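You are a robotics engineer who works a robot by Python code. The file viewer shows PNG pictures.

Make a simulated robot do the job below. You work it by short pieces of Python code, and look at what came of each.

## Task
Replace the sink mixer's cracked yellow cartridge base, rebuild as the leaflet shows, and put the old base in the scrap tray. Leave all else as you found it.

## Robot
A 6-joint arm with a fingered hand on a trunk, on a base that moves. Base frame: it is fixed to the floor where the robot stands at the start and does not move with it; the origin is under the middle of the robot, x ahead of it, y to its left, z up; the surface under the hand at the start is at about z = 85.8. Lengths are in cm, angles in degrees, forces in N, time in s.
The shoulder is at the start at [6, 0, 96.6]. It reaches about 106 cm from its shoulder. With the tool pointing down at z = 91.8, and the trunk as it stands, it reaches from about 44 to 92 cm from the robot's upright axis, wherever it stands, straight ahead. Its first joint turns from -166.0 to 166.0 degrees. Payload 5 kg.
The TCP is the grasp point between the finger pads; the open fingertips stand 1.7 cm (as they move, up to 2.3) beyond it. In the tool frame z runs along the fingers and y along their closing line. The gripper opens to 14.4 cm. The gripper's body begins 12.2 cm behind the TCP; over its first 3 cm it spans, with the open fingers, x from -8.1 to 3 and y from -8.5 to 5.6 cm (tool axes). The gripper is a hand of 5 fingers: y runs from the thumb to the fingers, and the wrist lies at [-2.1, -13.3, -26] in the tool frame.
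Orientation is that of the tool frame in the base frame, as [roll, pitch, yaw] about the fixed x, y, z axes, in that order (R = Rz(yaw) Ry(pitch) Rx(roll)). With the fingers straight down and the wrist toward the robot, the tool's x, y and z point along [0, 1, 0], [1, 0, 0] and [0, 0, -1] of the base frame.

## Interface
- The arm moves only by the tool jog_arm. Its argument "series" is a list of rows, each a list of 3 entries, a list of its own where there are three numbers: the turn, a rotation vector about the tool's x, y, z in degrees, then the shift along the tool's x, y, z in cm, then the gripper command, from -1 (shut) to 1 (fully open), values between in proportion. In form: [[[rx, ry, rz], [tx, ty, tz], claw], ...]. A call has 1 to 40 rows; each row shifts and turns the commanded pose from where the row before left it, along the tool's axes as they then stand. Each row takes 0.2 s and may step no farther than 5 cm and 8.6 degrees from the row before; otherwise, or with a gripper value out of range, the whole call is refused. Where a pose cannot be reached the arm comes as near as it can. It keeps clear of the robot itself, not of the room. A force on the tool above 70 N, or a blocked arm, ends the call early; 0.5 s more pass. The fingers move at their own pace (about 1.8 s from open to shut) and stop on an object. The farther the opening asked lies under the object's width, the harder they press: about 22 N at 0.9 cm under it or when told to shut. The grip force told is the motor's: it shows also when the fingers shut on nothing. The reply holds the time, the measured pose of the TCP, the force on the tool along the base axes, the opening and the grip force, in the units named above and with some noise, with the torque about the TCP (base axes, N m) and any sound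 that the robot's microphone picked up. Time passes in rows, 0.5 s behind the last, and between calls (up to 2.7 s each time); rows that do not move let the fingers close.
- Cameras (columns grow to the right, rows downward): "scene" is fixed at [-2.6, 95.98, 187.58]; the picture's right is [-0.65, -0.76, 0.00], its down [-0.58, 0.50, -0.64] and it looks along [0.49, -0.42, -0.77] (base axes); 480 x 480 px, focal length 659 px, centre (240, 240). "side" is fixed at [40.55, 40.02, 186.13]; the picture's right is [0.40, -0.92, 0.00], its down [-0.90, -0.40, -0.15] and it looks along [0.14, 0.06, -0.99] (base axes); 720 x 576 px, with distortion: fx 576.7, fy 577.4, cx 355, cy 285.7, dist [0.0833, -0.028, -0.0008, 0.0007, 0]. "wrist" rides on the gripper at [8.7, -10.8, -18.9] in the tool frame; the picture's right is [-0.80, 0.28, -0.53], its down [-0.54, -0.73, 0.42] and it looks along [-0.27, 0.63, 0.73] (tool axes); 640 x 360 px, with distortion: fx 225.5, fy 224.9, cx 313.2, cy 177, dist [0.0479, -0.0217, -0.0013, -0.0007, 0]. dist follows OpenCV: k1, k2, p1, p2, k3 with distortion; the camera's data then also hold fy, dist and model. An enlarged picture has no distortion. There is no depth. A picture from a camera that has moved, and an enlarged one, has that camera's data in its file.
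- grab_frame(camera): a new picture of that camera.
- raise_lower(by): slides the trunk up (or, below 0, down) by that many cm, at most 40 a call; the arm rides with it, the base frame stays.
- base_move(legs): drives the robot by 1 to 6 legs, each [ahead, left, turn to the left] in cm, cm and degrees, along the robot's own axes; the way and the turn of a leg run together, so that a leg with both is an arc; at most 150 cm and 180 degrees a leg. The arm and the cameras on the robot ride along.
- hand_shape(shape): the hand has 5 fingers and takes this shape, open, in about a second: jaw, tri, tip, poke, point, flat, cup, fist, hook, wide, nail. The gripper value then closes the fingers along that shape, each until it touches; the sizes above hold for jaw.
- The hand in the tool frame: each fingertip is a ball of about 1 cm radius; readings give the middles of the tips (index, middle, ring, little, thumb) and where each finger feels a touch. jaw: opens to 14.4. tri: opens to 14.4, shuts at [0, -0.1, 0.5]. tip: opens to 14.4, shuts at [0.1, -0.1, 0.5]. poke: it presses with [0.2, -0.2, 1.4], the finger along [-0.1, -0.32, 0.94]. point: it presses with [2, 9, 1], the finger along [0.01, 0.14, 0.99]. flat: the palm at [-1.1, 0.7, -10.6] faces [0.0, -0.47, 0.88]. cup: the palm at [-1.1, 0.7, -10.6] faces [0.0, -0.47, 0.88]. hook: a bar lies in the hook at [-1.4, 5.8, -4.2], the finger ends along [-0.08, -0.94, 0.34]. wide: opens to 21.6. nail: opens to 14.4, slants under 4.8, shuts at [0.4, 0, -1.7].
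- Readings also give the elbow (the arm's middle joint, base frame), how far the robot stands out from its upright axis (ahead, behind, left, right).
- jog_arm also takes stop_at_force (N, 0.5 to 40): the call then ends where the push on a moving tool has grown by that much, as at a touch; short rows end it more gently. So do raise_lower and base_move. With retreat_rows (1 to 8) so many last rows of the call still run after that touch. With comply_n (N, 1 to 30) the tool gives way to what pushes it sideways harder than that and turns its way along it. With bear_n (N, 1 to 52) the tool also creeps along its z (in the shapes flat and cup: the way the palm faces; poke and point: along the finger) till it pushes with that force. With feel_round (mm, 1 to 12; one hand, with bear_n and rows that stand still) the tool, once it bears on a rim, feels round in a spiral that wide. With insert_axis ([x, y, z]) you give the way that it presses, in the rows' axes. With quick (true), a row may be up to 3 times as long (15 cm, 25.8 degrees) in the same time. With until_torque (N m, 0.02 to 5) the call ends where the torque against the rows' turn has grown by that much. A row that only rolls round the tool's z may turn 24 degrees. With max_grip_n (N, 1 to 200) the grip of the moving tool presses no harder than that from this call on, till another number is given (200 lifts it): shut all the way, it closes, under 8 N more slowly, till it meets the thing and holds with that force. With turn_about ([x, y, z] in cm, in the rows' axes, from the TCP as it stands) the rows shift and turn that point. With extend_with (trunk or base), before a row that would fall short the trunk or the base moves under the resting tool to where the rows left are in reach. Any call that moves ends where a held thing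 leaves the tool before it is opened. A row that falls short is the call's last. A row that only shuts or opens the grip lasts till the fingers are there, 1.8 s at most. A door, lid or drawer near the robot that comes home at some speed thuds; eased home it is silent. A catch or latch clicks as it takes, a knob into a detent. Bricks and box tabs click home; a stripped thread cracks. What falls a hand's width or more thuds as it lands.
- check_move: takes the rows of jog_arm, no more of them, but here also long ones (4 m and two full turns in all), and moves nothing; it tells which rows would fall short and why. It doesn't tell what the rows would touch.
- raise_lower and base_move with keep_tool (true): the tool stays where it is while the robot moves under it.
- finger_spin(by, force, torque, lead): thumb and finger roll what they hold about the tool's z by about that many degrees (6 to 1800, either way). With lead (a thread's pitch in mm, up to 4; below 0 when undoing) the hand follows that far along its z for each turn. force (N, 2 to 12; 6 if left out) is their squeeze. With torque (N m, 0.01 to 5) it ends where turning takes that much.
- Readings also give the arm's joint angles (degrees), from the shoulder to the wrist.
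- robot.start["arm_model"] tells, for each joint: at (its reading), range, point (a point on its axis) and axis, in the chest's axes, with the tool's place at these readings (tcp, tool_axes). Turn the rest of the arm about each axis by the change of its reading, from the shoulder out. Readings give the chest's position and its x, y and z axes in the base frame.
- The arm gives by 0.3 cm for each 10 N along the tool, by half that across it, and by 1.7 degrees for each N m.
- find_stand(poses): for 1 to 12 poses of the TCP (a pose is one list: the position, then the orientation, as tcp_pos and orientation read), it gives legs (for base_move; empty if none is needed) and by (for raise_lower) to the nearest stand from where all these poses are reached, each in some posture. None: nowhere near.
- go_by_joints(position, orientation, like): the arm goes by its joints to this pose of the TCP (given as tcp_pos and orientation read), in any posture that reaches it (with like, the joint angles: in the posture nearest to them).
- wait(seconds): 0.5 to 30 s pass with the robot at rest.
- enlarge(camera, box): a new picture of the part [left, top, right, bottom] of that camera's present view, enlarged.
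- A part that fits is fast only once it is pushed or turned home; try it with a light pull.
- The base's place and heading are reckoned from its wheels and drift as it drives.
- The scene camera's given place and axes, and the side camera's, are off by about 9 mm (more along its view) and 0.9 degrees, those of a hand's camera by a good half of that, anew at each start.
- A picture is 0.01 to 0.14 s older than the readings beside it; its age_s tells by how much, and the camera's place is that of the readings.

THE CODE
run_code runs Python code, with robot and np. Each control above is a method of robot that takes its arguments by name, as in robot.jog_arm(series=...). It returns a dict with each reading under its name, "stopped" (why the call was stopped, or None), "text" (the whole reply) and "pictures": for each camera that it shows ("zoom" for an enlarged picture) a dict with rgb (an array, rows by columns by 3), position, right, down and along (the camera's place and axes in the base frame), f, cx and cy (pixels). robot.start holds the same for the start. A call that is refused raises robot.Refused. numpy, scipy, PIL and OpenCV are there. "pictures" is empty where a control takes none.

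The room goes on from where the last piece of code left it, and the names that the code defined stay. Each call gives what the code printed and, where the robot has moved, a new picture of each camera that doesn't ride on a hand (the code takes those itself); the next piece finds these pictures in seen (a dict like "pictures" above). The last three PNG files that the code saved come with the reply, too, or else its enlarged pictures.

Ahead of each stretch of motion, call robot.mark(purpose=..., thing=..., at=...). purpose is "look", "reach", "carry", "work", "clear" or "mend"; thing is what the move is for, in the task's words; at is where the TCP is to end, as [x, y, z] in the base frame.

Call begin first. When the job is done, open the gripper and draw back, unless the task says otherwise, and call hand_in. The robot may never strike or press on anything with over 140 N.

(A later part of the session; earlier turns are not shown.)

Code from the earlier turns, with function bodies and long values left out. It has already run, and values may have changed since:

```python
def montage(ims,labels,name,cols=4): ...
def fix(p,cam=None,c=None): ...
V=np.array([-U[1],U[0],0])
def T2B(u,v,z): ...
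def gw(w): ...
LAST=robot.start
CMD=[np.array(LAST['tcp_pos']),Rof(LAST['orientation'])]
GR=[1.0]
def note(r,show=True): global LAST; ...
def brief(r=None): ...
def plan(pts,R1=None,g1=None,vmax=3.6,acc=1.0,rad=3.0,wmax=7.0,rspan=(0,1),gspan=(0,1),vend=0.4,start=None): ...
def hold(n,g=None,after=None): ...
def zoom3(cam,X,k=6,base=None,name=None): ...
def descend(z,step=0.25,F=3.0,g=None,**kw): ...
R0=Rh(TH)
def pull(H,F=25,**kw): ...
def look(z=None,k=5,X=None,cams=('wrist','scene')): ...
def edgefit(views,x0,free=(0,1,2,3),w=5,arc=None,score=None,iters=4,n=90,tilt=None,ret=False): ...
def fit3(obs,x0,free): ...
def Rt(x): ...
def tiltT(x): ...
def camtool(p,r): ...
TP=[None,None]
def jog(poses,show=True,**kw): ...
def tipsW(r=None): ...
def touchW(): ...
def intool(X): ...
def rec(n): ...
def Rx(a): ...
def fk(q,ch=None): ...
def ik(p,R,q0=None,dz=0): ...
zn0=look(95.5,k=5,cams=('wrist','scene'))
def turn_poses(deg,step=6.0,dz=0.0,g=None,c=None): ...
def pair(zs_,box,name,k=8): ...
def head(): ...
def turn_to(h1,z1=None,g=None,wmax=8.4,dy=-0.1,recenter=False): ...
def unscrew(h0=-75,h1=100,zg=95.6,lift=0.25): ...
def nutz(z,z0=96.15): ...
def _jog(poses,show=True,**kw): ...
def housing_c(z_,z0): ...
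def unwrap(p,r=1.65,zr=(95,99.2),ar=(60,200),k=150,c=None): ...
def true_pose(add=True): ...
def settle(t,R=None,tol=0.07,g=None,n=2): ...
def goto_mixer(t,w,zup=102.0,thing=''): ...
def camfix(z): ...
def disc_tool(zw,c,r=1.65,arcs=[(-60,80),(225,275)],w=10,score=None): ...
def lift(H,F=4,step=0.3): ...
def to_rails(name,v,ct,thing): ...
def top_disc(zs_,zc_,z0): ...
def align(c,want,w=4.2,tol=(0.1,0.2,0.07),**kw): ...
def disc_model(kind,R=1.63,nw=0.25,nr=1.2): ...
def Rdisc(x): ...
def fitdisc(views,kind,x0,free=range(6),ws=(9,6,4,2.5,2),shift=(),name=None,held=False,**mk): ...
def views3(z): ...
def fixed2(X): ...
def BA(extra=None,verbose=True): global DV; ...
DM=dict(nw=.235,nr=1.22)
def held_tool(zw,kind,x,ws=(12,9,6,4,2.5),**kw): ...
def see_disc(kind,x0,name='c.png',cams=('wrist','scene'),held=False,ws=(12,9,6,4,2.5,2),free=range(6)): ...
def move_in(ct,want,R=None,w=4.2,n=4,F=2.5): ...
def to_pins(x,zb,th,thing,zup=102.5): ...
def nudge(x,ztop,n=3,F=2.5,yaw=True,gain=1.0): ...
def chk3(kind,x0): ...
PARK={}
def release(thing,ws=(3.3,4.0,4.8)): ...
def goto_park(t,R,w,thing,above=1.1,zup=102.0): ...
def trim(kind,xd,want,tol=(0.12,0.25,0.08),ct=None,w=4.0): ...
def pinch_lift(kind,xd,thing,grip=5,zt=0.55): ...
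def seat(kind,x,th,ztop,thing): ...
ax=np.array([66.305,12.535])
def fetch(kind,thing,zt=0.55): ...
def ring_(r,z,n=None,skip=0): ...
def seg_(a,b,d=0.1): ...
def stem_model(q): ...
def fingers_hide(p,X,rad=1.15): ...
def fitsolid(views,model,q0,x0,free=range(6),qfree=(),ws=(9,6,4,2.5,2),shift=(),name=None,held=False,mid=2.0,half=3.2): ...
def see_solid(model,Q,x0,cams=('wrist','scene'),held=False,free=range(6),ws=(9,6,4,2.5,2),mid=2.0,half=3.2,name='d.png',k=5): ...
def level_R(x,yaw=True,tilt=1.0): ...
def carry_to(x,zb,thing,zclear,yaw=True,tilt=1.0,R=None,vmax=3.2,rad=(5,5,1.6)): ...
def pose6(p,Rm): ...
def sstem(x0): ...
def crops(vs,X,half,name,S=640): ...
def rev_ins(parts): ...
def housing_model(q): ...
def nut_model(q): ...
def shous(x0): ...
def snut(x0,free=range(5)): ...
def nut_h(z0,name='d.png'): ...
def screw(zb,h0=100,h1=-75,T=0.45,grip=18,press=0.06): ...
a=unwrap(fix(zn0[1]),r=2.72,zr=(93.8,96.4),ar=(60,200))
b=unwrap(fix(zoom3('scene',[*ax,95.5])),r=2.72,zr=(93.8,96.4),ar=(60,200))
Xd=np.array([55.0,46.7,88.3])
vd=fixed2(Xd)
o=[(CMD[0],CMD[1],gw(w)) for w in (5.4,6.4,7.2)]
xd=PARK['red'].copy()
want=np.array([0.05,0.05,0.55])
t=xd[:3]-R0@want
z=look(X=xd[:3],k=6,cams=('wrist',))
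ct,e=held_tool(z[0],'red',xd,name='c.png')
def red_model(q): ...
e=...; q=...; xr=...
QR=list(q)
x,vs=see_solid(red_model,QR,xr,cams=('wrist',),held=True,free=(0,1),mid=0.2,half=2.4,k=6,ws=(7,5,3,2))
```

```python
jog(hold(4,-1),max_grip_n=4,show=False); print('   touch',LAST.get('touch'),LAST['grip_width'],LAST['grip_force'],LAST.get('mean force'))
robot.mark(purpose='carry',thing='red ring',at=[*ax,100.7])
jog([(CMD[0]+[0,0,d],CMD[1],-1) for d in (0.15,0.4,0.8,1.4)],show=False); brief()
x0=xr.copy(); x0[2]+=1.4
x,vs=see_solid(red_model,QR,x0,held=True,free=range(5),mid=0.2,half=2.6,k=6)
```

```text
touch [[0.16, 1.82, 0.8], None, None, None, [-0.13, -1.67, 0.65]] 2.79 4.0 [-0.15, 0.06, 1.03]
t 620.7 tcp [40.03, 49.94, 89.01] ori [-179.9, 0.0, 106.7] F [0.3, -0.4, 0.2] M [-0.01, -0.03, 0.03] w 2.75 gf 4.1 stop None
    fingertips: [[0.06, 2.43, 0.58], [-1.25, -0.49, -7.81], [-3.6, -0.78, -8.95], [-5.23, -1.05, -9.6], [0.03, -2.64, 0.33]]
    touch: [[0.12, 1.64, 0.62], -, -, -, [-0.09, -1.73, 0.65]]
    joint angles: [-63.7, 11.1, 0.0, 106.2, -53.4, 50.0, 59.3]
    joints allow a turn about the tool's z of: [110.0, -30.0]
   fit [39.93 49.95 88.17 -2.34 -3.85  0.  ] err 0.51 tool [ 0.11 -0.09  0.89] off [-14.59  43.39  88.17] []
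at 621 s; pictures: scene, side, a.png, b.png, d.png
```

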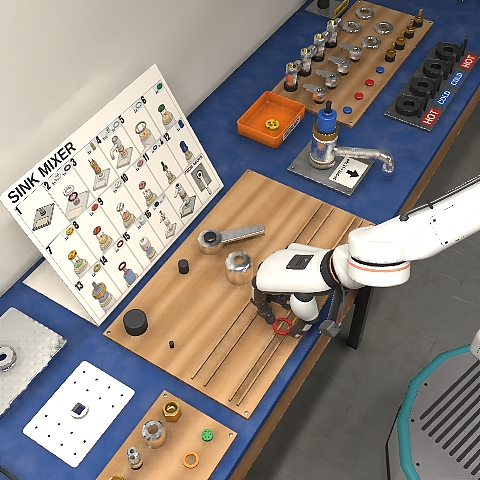

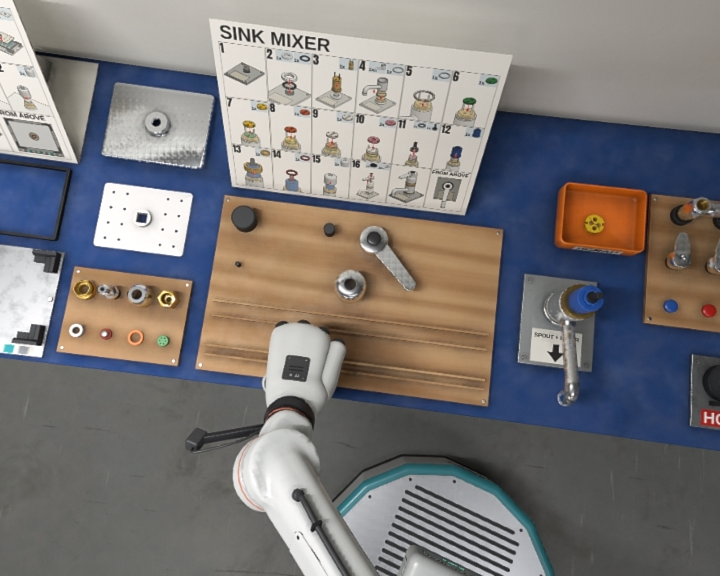

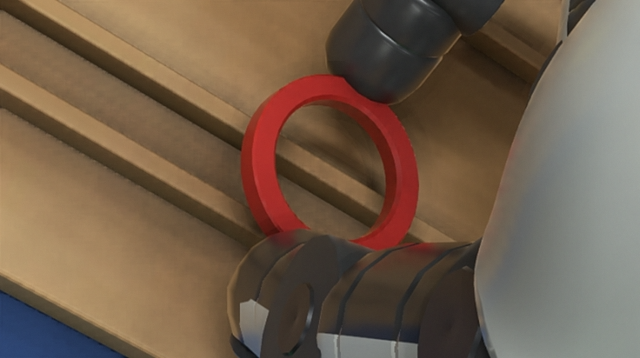

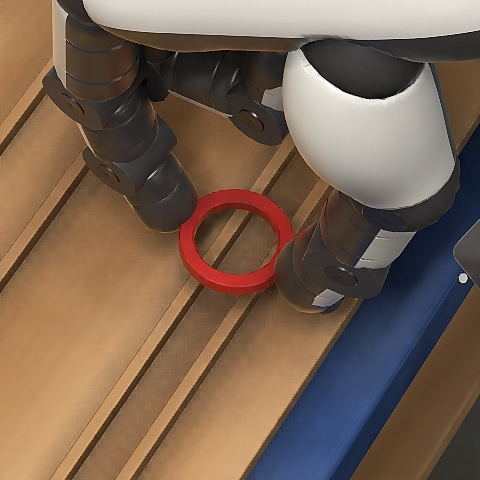

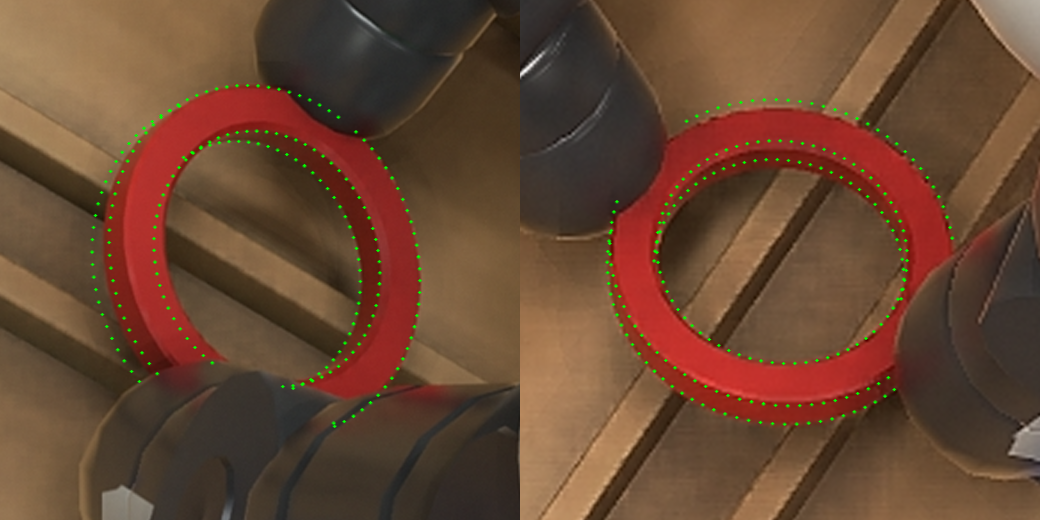

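```python
def multi(vs,model,Q,x0,tilts=(-10,-5,0,5,10),**kw):
    best=None
    for a in tilts:
        x1=np.array(x0,float); x1[3]=a
        r=fitsolid(vs,model,Q,x1,**kw); print('    ',r[0],r[2])
        if best is None or r[2]<best[2]: best=r
    return best[0]
x0=np.r_[TP[0]+TP[1]@[0,0,1.0],0,0,0]
x=multi(vs,red_model,QR,x0,free=range(5),held=True,ws=(9,6,4,2.5,2))
x,_,e,_=fitsolid(vs,red_model,QR,x,free=range(5),held=True,ws=(3,2),name='d.png',mid=0.2,half=2.6); print(x,e,intool(x[:3]))
```

```text
[39.96 49.93 88.12 -2.26 -4.8   0.  ] 0.48
     [40.08 49.88 88.03 -0.2  -0.68  0.  ] 0.46
     [40.08 49.88 88.02 -0.19 -0.77  0.  ] 0.48
     [39.96 49.93 88.12 -2.24 -4.96  0.  ] 0.43
     [40.08 49.88 88.03 -0.13 -0.75  0.  ] 0.49
[39.96 49.93 88.12 -2.29 -4.92  0.  ] 0.47 [ 0.08 -0.07  0.94]
at 621 s; pictures: d.png
```

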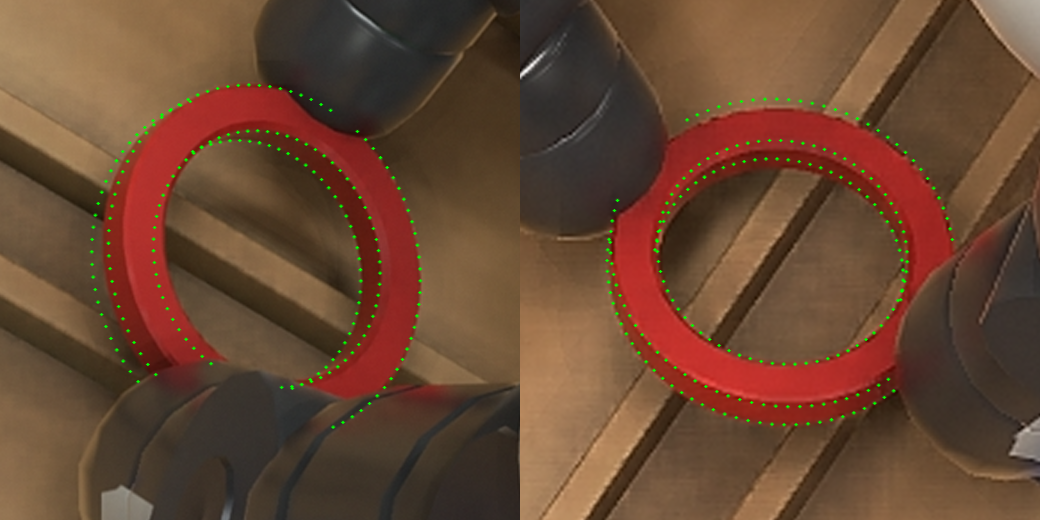

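```python
x,_,e,_=fitsolid(vs,red_model,QR,[40.08,49.88,88.03,0,0,0],free=range(5),held=True,ws=(3,2),name='d.png',mid=0.2,half=2.6); print(x,e,intool(x[:3]))
```

```text
[40.08 49.88 88.03 -0.09 -0.66  0.  ] 0.47 [0.   0.03 1.03]
at 621 s; pictures: d.png
```

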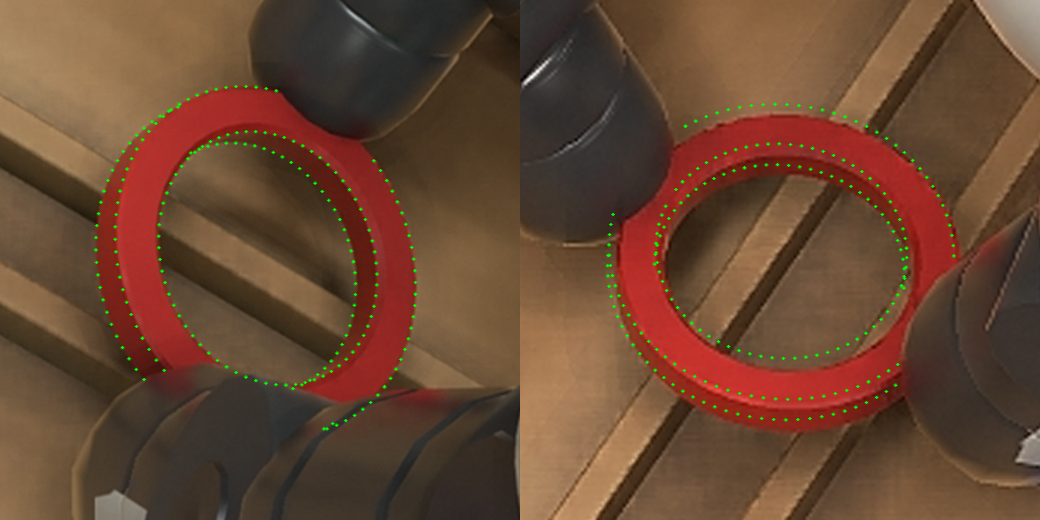

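```python
x[3:5]=0
x0=carry_to(x,100.65,'red ring',104.7,yaw=False,R=R0,rad=(5,5,1.3)); print(x0)
def sred(x0): return see_solid(red_model,QR,x0,held=True,cams=('wrist','scene','side'),ws=(9,6,4,2.5,2),free=range(5),mid=0.2,half=3.0,k=6)
x,vs=sred(x0)
```

```text
t 626.3 tcp [66.38, 12.42, 101.61] ori [-179.9, 0.0, 106.7] F [0.3, 0.3, 0.1] M [0.01, -0.02, -0.02] w 2.75 gf 3.8 stop None
    fingertips: [[0.06, 2.43, 0.58], [-1.25, -0.49, -7.81], [-3.6, -0.78, -8.95], [-5.23, -1.02, -9.75], [0.03, -2.64, 0.33]]
    touch: [[0.07, 1.64, 0.64], -, -, -, [-0.12, -1.76, 0.72]]
    joint angles: [-7.8, 5.7, 0.0, 94.9, -5.3, 50.0, -26.0]
    joints allow a turn about the tool's z of: [120.0, -100.0]
    cmd [ 66.27  12.53 101.67] true [ 66.35  12.49 101.66] dT [ 0.07 -0.06 -0.  ] drot [ 0.02 -0.    0.07]
[ 66.38  12.5  100.63  -0.01  -0.01  -0.02]
   fit [ 66.37  12.51 100.54  -0.37  -0.89  -0.02] err 0.25 tool [0.02 0.02 1.12] off [  0.05  -0.04 100.54] [ 3.21 -2.36]
at 626 s; pictures: scene, side, b.png, c.png, d.png
```

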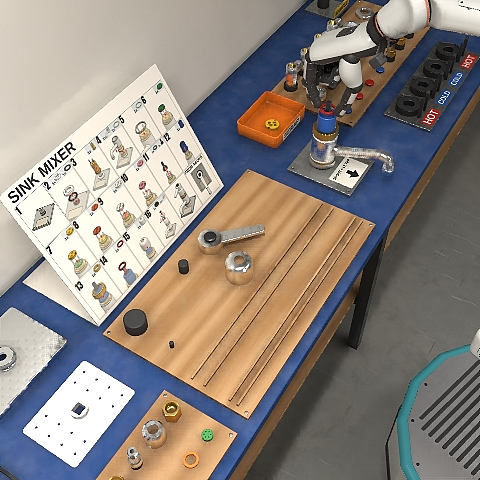

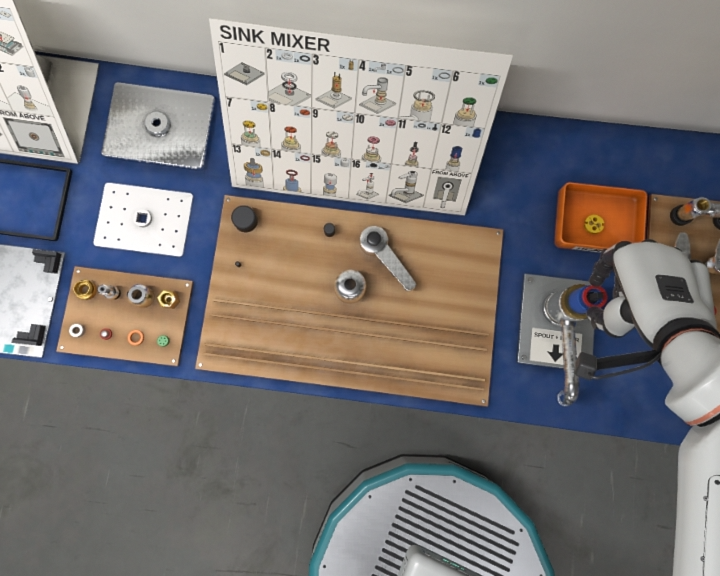

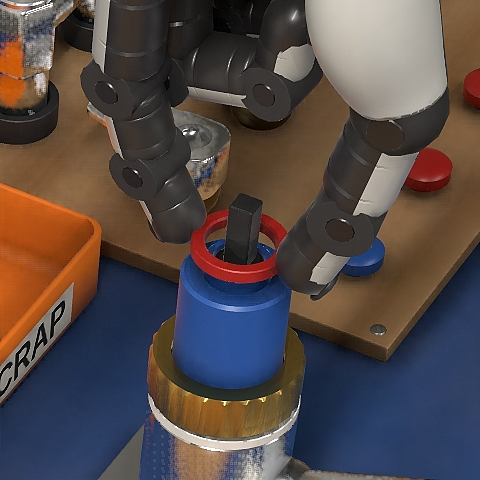

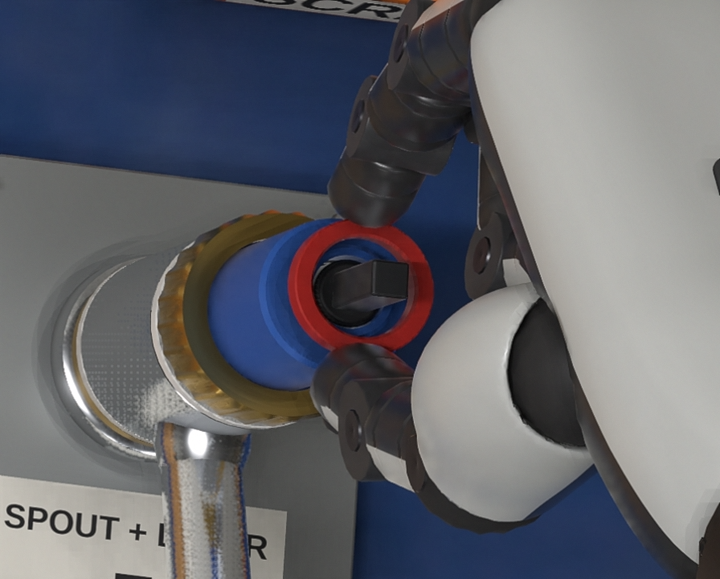

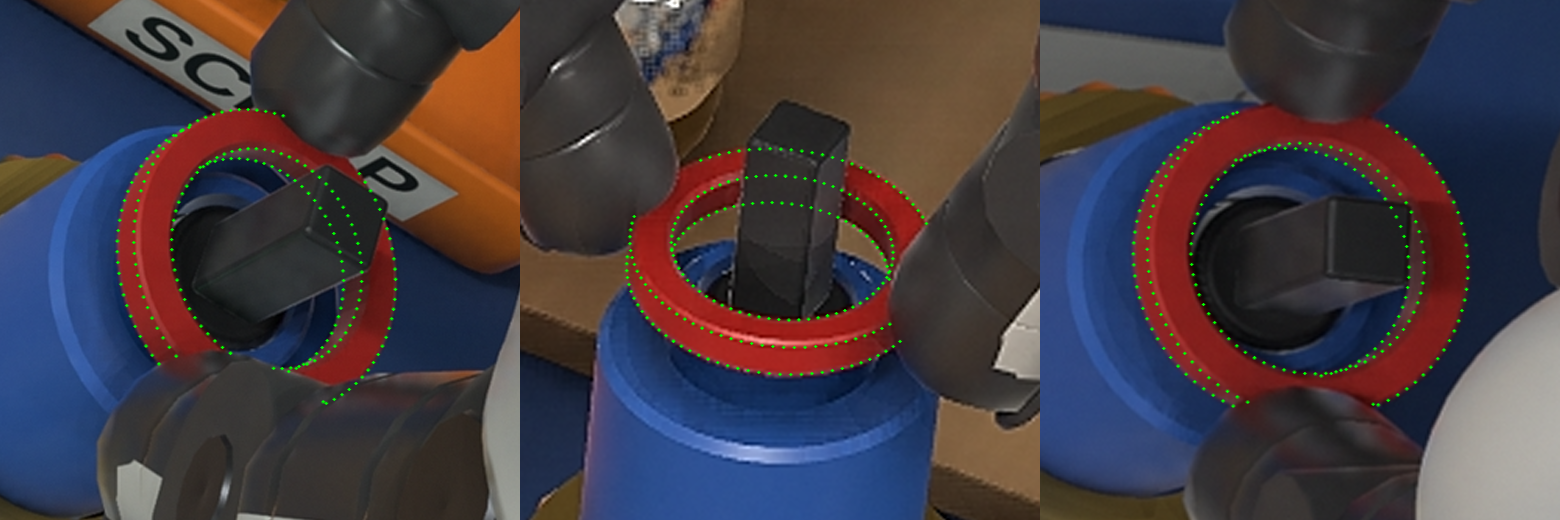

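```python
hc,e=edgefit([(vs[2],[(60,160)]),(vs[1],[(70,190)])],[*ax,99.53,1.95],free=(0,1),w=3); print(hc,e)
robot.mark(purpose='work',thing='red ring',at=[*ax,100.7])
xx=x.copy(); xx[:2]-=0.7*(hc[:2]-ax)
x0=nudge(xx,99.62,n=5,gain=0.8,yaw=False,F=2.2); x0[:2]=hc[:2]; x0[2]=max(x0[2],99.68)
x,vs=sred(x0); brief()
```

```text
[66.3  12.58 99.53  1.95  0.    0.  ] 0.23
   F [1.2, 1.1, -0.1] None grip 4.4 []
   fit [66.29 12.62 99.77 -0.4  -0.35 -0.02] err 0.28 tool [0.   0.13 1.06] off [ 0.01  0.09 99.77] [-1.51  3.42]
t 627.6 tcp [66.11, 12.61, 100.82] ori [-179.9, 0.0, 106.7] F [1.2, 1.1, -0.1] M [-0.02, 0.01, 0.04] w 2.75 gf 4.4 stop None
    fingertips: [[0.06, 2.43, 0.58], [-1.25, -0.49, -7.81], [-3.6, -0.78, -8.95], [-5.23, -1.02, -9.75], [0.03, -2.64, 0.33]]
    touch: [[0.0, 1.66, 0.73], -, -, -, [-0.07, -1.66, 0.76]]
    joint angles: [-7.9, 5.8, 0.0, 95.9, -4.8, 48.7, -25.7]
    joints allow a turn about the tool's z of: [120.0, -100.0]
at 628 s; pictures: scene, side, b.png, c.png, d.png
```

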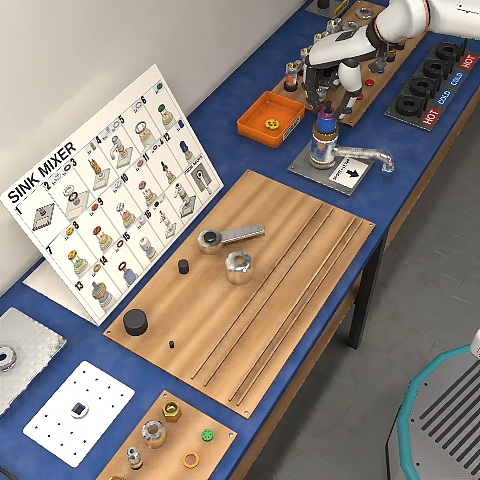

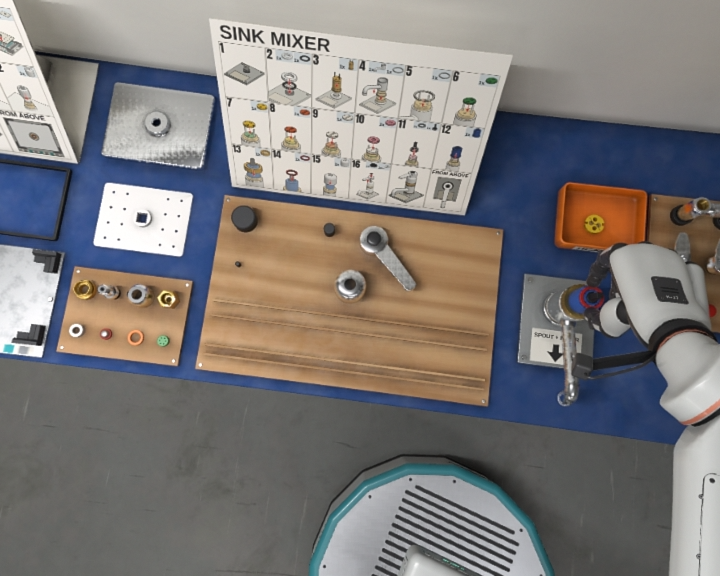

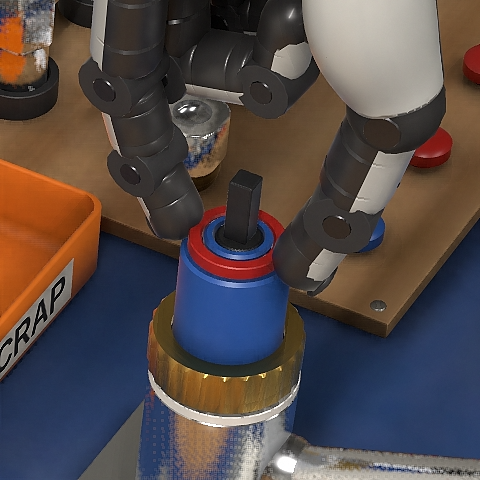

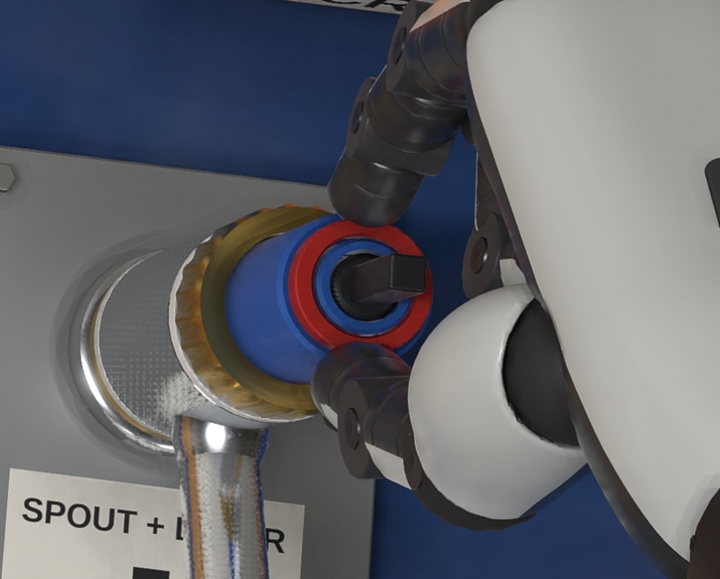

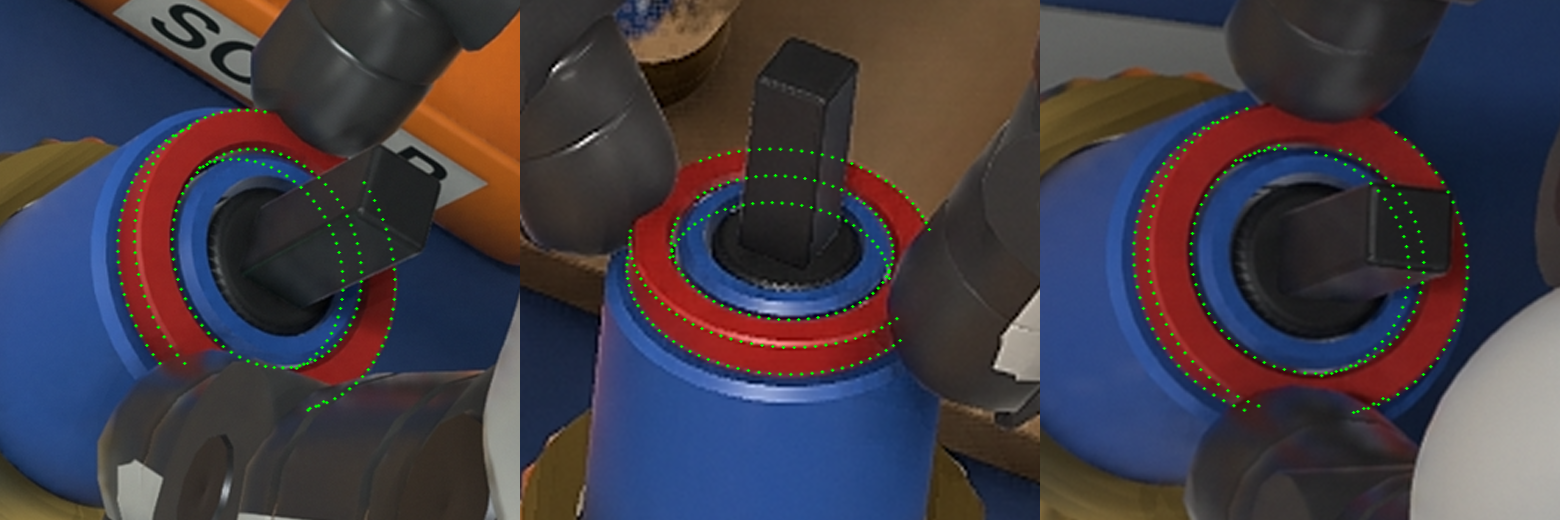

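```python
r=descend(CMD[0][2]-0.17,step=0.09,F=2.0,show=False); print(r['ft_force'],r['stopped'])
x0=x.copy(); x0[2]=99.68; x,vs=sred(x0)
def dome_model(q):
    Ro,Ri,H=q
    E=[ring_(Ro,0,130),ring_(Ri,H,70)]
    return np.vstack([e[0] for e in E]),np.vstack([e[1] for e in E]),rev_ins([(-1,Ro,0,H-1.2),(Ri,2.0,0,H-.25)])
QD=[2.7,1.0,4.9]
xm,q,e,_=fitsolid(vd,dome_model,QD,[54.85,46.75,85.85],free=(0,1),ws=(14,9,6,4,2.5)); print(xm,e)
xm,q,e,_=fitsolid(vd,dome_model,QD,xm,free=(0,1),qfree=range(3),ws=(6,4,2.5,2),name='a.png',mid=2.4,half=4); print(xm,q,e); QD=list(q)
```

```text
[0.5, 0.6, 2.4] None
   fit [66.29 12.63 99.74 -0.42 -0.01 -0.02] err 0.28 tool [-0.08  0.07  1.06] off [ 0.02  0.1  99.74] [-4.12 -2.26]
[55.03 46.89 85.85  0.    0.    0.  ] 0.39
[55.05 46.89 85.85  0.    0.    0.  ] [2.7  0.99 4.57] 0.25
at 628 s; pictures: scene, side, c.png, d.png, a.png
```

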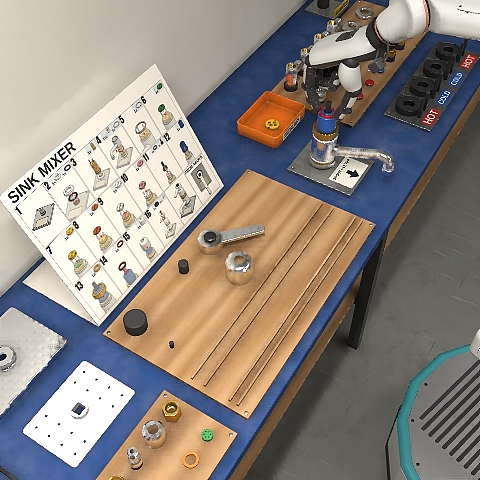

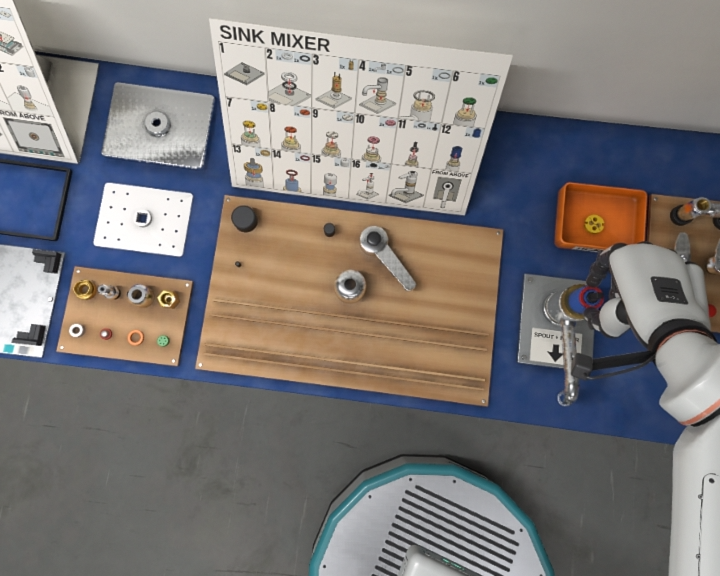

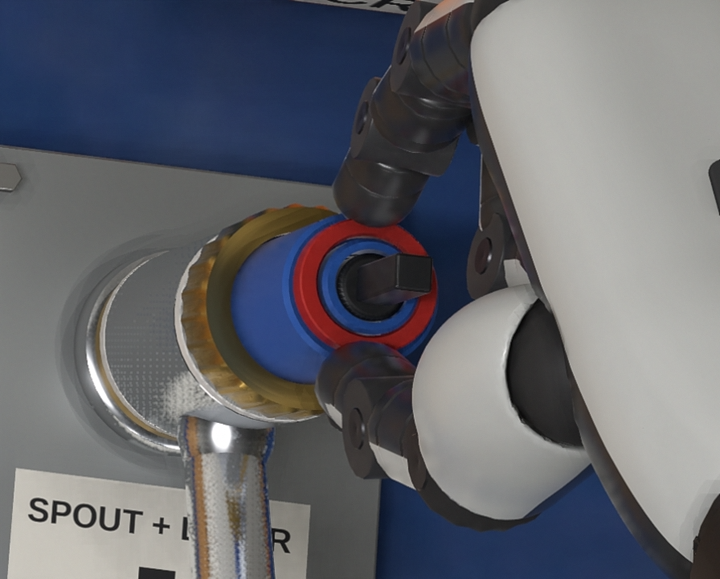

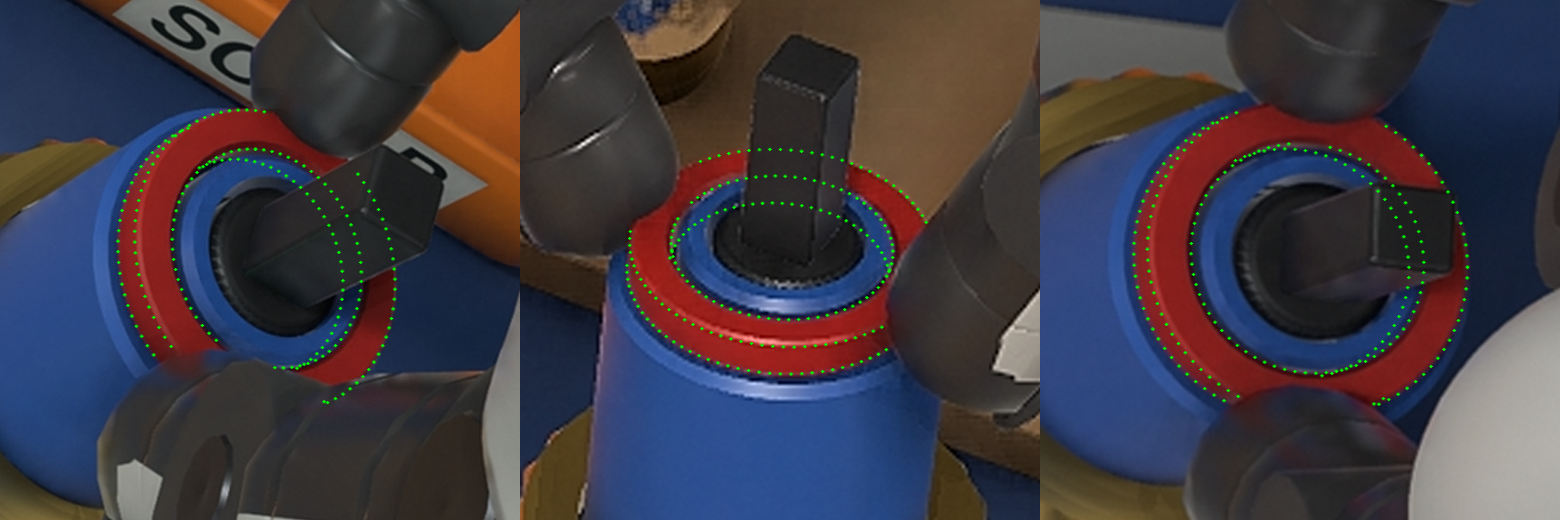

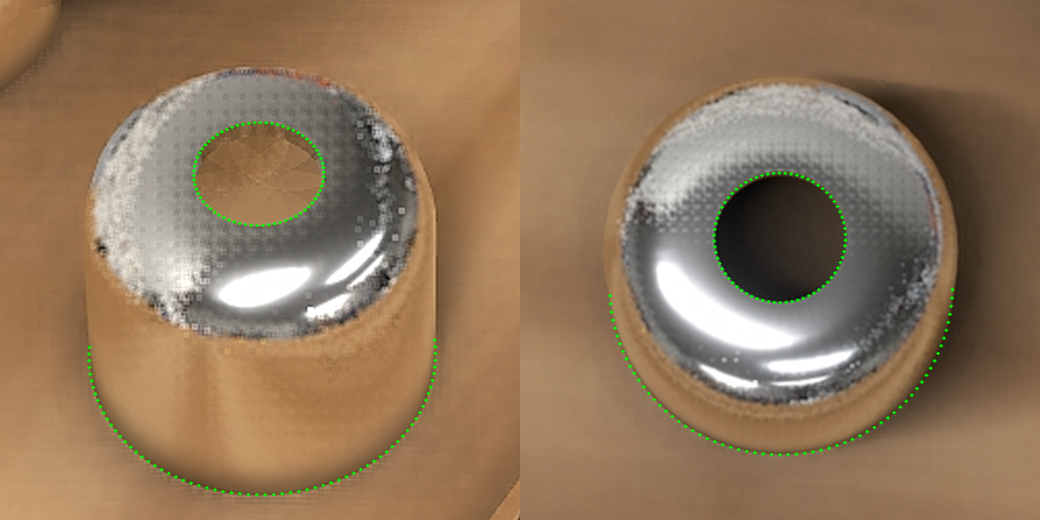

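```python
robot.mark(purpose='clear',thing='red ring',at=[*(CMD[0][:2]+2*V[:2]),107.0])
o=[(CMD[0],CMD[1],gw(w)) for w in (3.2,3.9,4.8)]; GR[0]=gw(4.8)
jog(o+plan([np.r_[CMD[0][:2],105],np.r_[CMD[0][:2]+2.0*V[:2],107]],R0,gw(5.5),rad=1.2,acc=0.8),show=False)
brief(note(robot.hand_shape(shape='tri'),False)); GR[0]=1.0
t=np.r_[xm[:2],88.75]-R0@np.array([0.0,0.0,0])
robot.mark(purpose='reach',thing='chrome dome',at=t.tolist())
jog(plan([T2B(66.3,14,106),[t[0],t[1],99],t+[0,0,1.2]],R0,gw(7.0),rad=[6,4],gspan=(0.1,0.7),acc=0.8,vend=0.3))
x,vs=see_solid(dome_model,QD,xm,cams=('wrist',),held=True,free=(0,1),mid=2.6,half=4,k=4); print(intool(xm[:3]))
xr2,q,e,_=fitsolid(fixed2([*ax,100]),red_model,QR,[66.29,12.6,99.7,0,0,0],free=range(5),ws=(4,2.5,2),name='c.png',mid=0.2,half=3); print('ring',xr2,e)
```

```text
t 632.5 tcp [65.76, 14.57, 107.05] ori [-179.8, 0.0, 106.7] F [-0.3, 1.2, -0.3] M [0.0, -0.02, 0.04] w 13.4 gf 0.0 stop None
    fingertips: [[1.19, 8.03, 0.46], [-1.3, 7.8, 0.54], [-3.55, -1.04, -7.78], [-5.14, -1.17, -8.86], [-0.07, -8.0, 0.27]]
    joint angles: [-10.3, 5.0, 0.0, 88.1, -10.7, 58.7, -24.0]
t 636.6 tcp [55.25, 47.04, 90.17] ori [-179.9, 0.0, 106.7] F [-0.4, 0.6, -0.8] M [-0.03, -0.02, 0.01] w 6.96 gf 0.1 stop None
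    fingertips: [[1.19, 4.5, 0.62], [-1.27, 4.54, 0.62], [-3.55, -1.04, -7.78], [-5.26, -1.15, -8.81], [0.0, -4.61, 0.41]]
    joint angles: [-47.9, 20.0, 0.0, 92.9, -41.8, 44.5, 38.9]
    joints allow a turn about the tool's z of: [90.0, -130.0]
    cmd [55.05 46.89 89.96] true [55.19 47.   90.1 ] dT [0.17 0.06 0.14] drot [-0.02  0.06  0.13]
   fit [55.15 46.93 85.85  0.    0.    0.  ] err 0.28 tool [-0.05 -0.06  4.25] off [-0.86 36.15 85.85] []
[-0.06 -0.16  4.25]
ring [66.31 12.62 99.71 -0.31  0.19  0.  ] 0.25
at 637 s; pictures: scene, side, a.png, d.png, c.png
```

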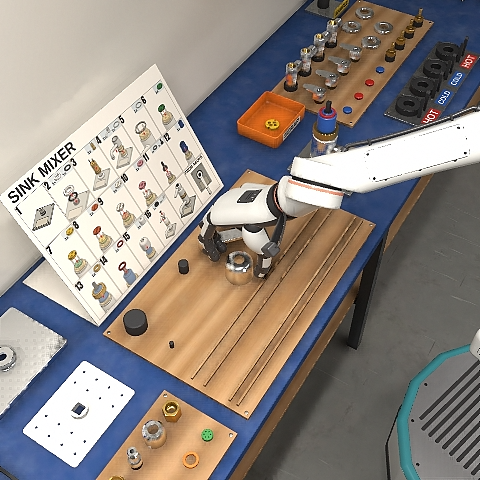

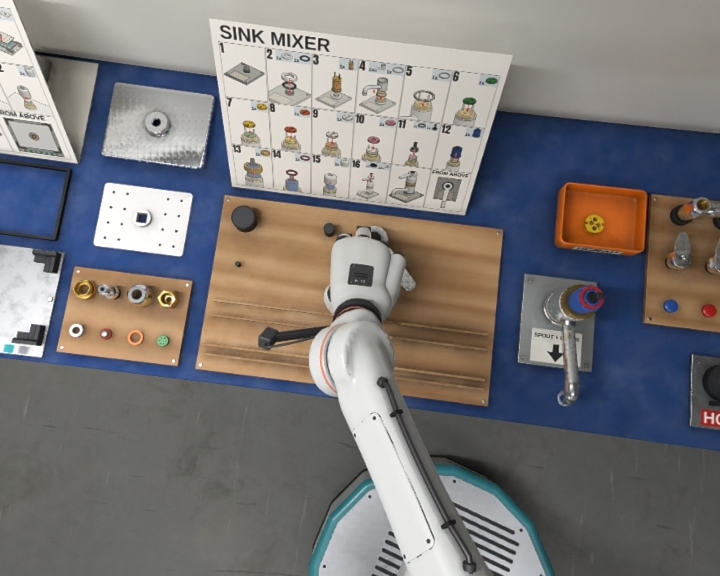

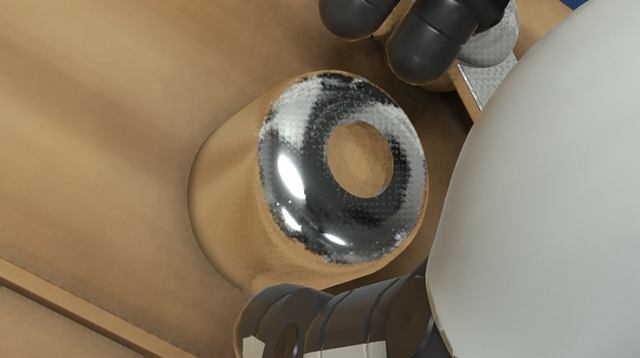

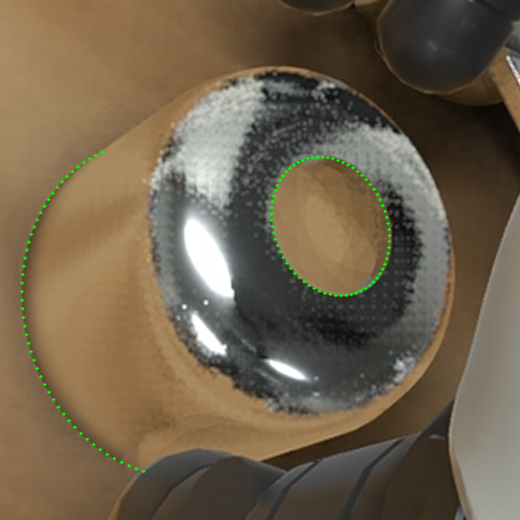

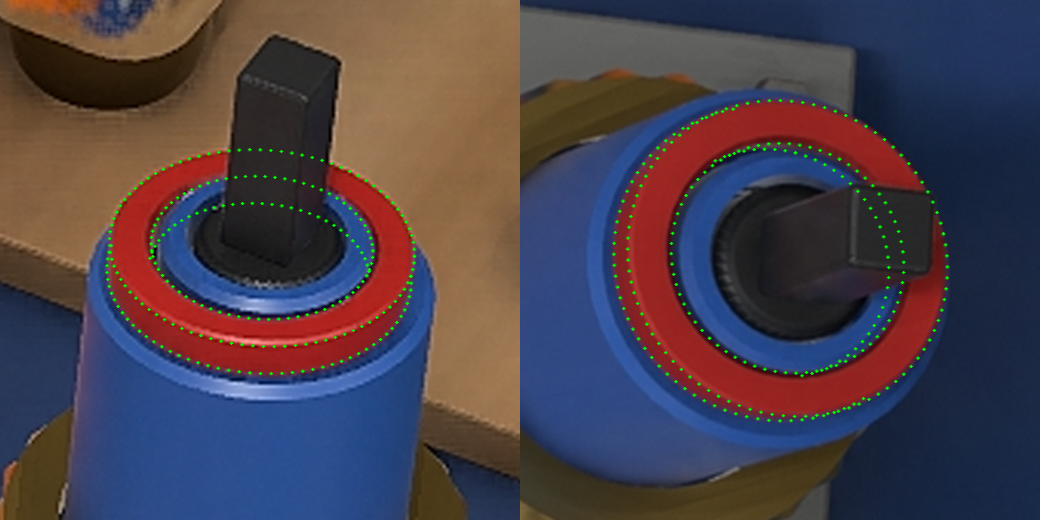

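```python
def sq_model(q):
    s,H,L=q; c=[(s,s),(-s,s),(-s,-s),(s,-s)]; E=[]
    for i in range(4):
        E.append(seg_([*c[i],H],[*c[(i+1)%4],H],2*s/10.001)); E.append(seg_([*c[i],H-L],[*c[i],H-.1],(L-.1)/14.001))
    return np.vstack([e[0] for e in E]),np.vstack([e[1] for e in E]),(lambda Q,m=.03:(np.abs(Q[...,:2]).max(-1)<s-m)&(Q[...,2]<H-m)&(Q[...,2]>H-4))
vq=fixed2([*ax,102]); xq,q,e,_=fitsolid(vq,sq_model,[0.43,0,1.8],[66.3,12.53,102.6,0,0,0.5],free=(0,1,2,5),ws=(4,3,2,2),name='c.png',mid=-0.8,half=1.8); print('square',xq,e)
move_in(np.array([-0.05,-0.1,4.25]),np.array([0.02,-0.02,2.9]),w=6.2,n=4)
print(LAST['stopped'],intool(xm[:3]))
jog(hold(3,-1),max_grip_n=18,show=False); brief()
robot.mark(purpose='carry',thing='chrome dome',at=[*ax,98.95])
jog([(CMD[0]+[0,0,d],CMD[1],-1) for d in (0.15,0.4,0.8,1.4)],show=False); brief()
x0=xm.copy(); x0[2]+=1.4
x,vs=see_solid(dome_model,QD,x0,held=True,mid=2.4,half=4,k=4,free=range(5))
```

```text
square [ 66.31  12.52 102.57   0.     0.     1.67] 0.25
None [0.08 0.13 2.75]
t 639.7 tcp [54.92, 46.71, 88.64] ori [-179.9, 0.0, 106.6] F [0.1, -0.7, 0.5] M [0.01, -0.01, 0.01] w 4.48 gf 17.4 stop None
    mean force: [-0.23, 0.04, 0.17]
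    fingertips: [[1.32, 3.21, 0.6], [-1.22, 3.13, 0.47], [-3.55, -0.96, -8.98], [-5.19, -0.89, -9.78], [0.02, -3.46, 0.39]]
    touch: [[1.13, 2.58, 0.62], [-1.03, 2.52, 0.48], -, -, [0.15, -2.62, 0.37]]
    joint angles: [-47.9, 20.4, 0.0, 94.4, -42.6, 42.6, 41.1]
    joints allow a turn about the tool's z of: [90.0, -20.0]
t 640.9 tcp [55.03, 46.81, 90.03] ori [-179.9, 0.1, 106.7] F [-0.1, -0.9, -0.5] M [0.0, -0.03, -0.02] w 4.43 gf 17.7 stop None
    fingertips: [[1.32, 3.21, 0.6], [-1.22, 3.13, 0.47], [-3.48, -0.66, -9.31], [-5.2, -0.82, -10.04], [0.02, -3.46, 0.39]]
    touch: [[1.08, 2.46, 0.59], [-0.99, 2.49, 0.45], -, -, [0.04, -2.69, 0.36]]
    joint angles: [-48.0, 19.8, 0.0, 93.1, -41.9, 44.5, 39.1]
    joints allow a turn about the tool's z of: [90.0, -130.0]
   fit [55.17 46.96 86.96  0.61  0.29  0.  ] err 0.46 tool [0.07 0.24 3.01] off [-0.84 36.17 86.96] []
at 641 s; pictures: scene, side, a.png, b.png, d.png
```

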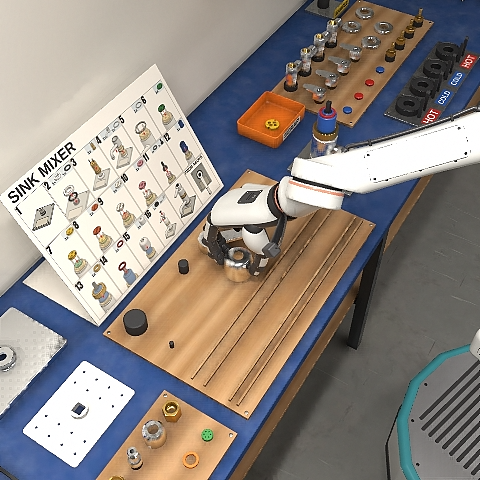

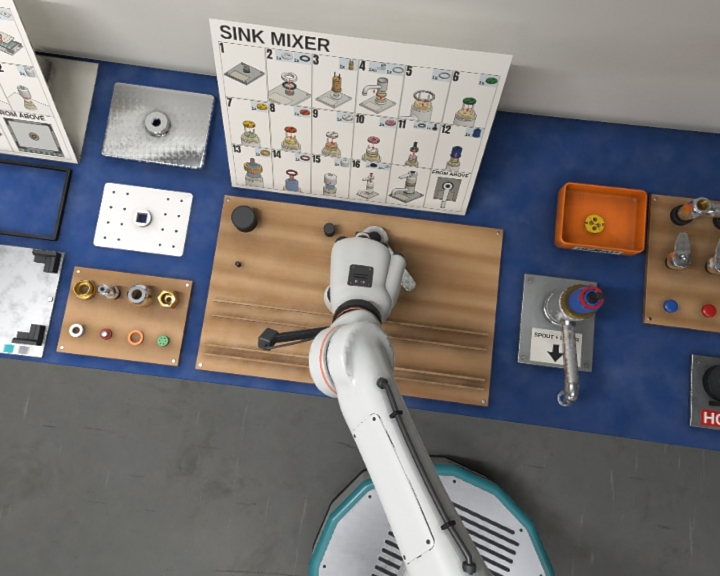

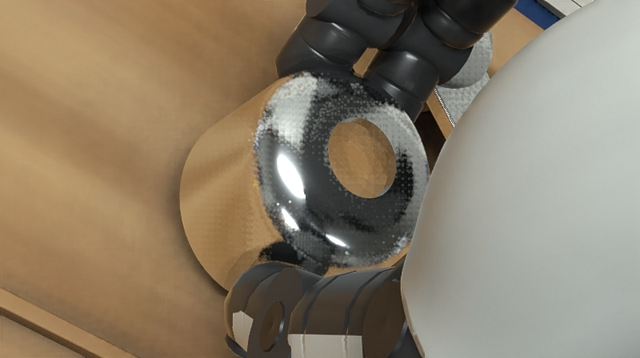

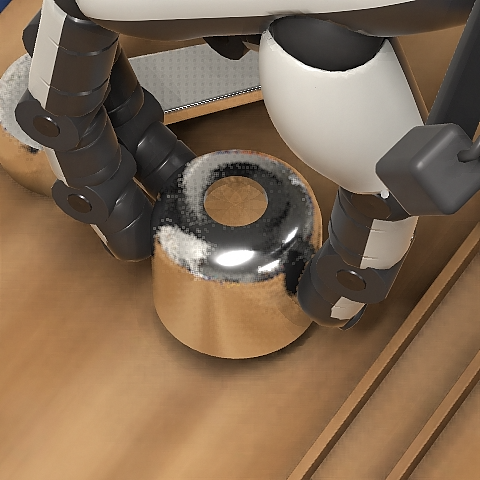

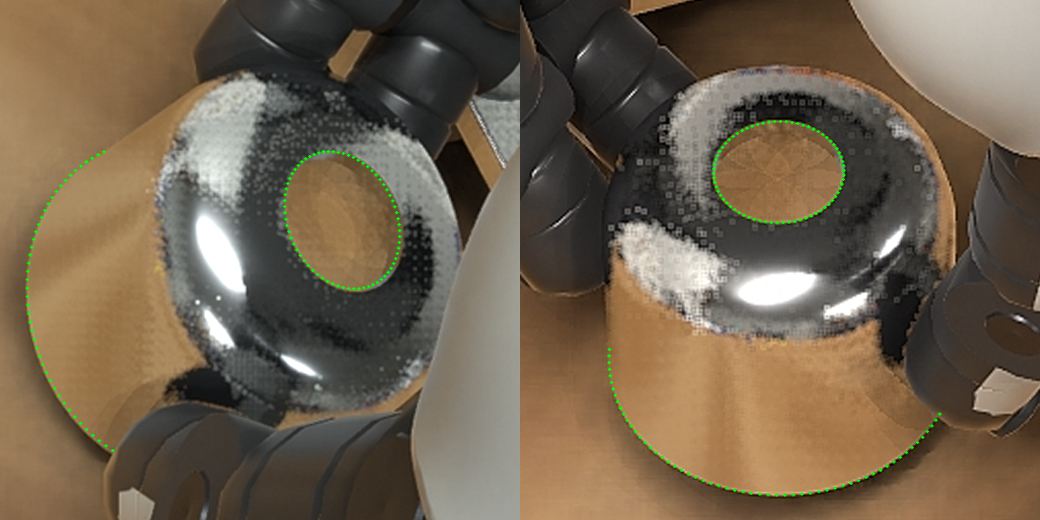

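```python
x=np.r_[TP[0]+TP[1]@np.array([0.05,0.08,2.8]),0,0,0]
x0=carry_to(x,100.4,'chrome dome',104.5,yaw=False,R=R0,rad=(5,5,1.3)); print(x0)
def sdome(x0,free=range(5)): return see_solid(dome_model,QD,x0,held=True,cams=('wrist','scene','side'),ws=(12,9,6,4,2.5,2),free=free,mid=1.8,half=4.6,k=4)
x,vs=sdome(x0)
```

```text
t 645.5 tcp [66.11, 12.34, 103.12] ori [-179.8, 0.0, 106.6] F [0.1, -0.5, -0.9] M [0.03, 0.02, 0.02] w 4.37 gf 17.7 stop None
    fingertips: [[1.25, 3.22, 0.59], [-1.31, 3.1, 0.65], [-3.48, -0.66, -9.31], [-5.2, -0.82, -10.04], [0.02, -3.46, 0.39]]
    touch: [[1.05, 2.48, 0.57], [-1.07, 2.41, 0.65], -, -, [0.06, -2.71, 0.4]]
    joint angles: [-7.6, 5.2, 0.0, 93.4, -6.1, 52.6, -26.6]
    joints allow a turn about the tool's z of: [120.0, -100.0]
    cmd [ 66.24  12.46 103.2 ] true [ 66.06  12.28 103.1 ] dT [-0.22 -0.12 -0.1 ] drot [-0.01  0.14  0.05]
[ 66.12  12.35 100.3    0.08   0.04  -0.06]
   fit [ 66.14  12.45 100.32   0.91   0.14  -0.06] err 0.25 tool [0.14 0.13 2.78] off [ -0.18  -0.04 100.32] [0.2 2.2]
at 646 s; pictures: scene, side, b.png, c.png, d.png
```

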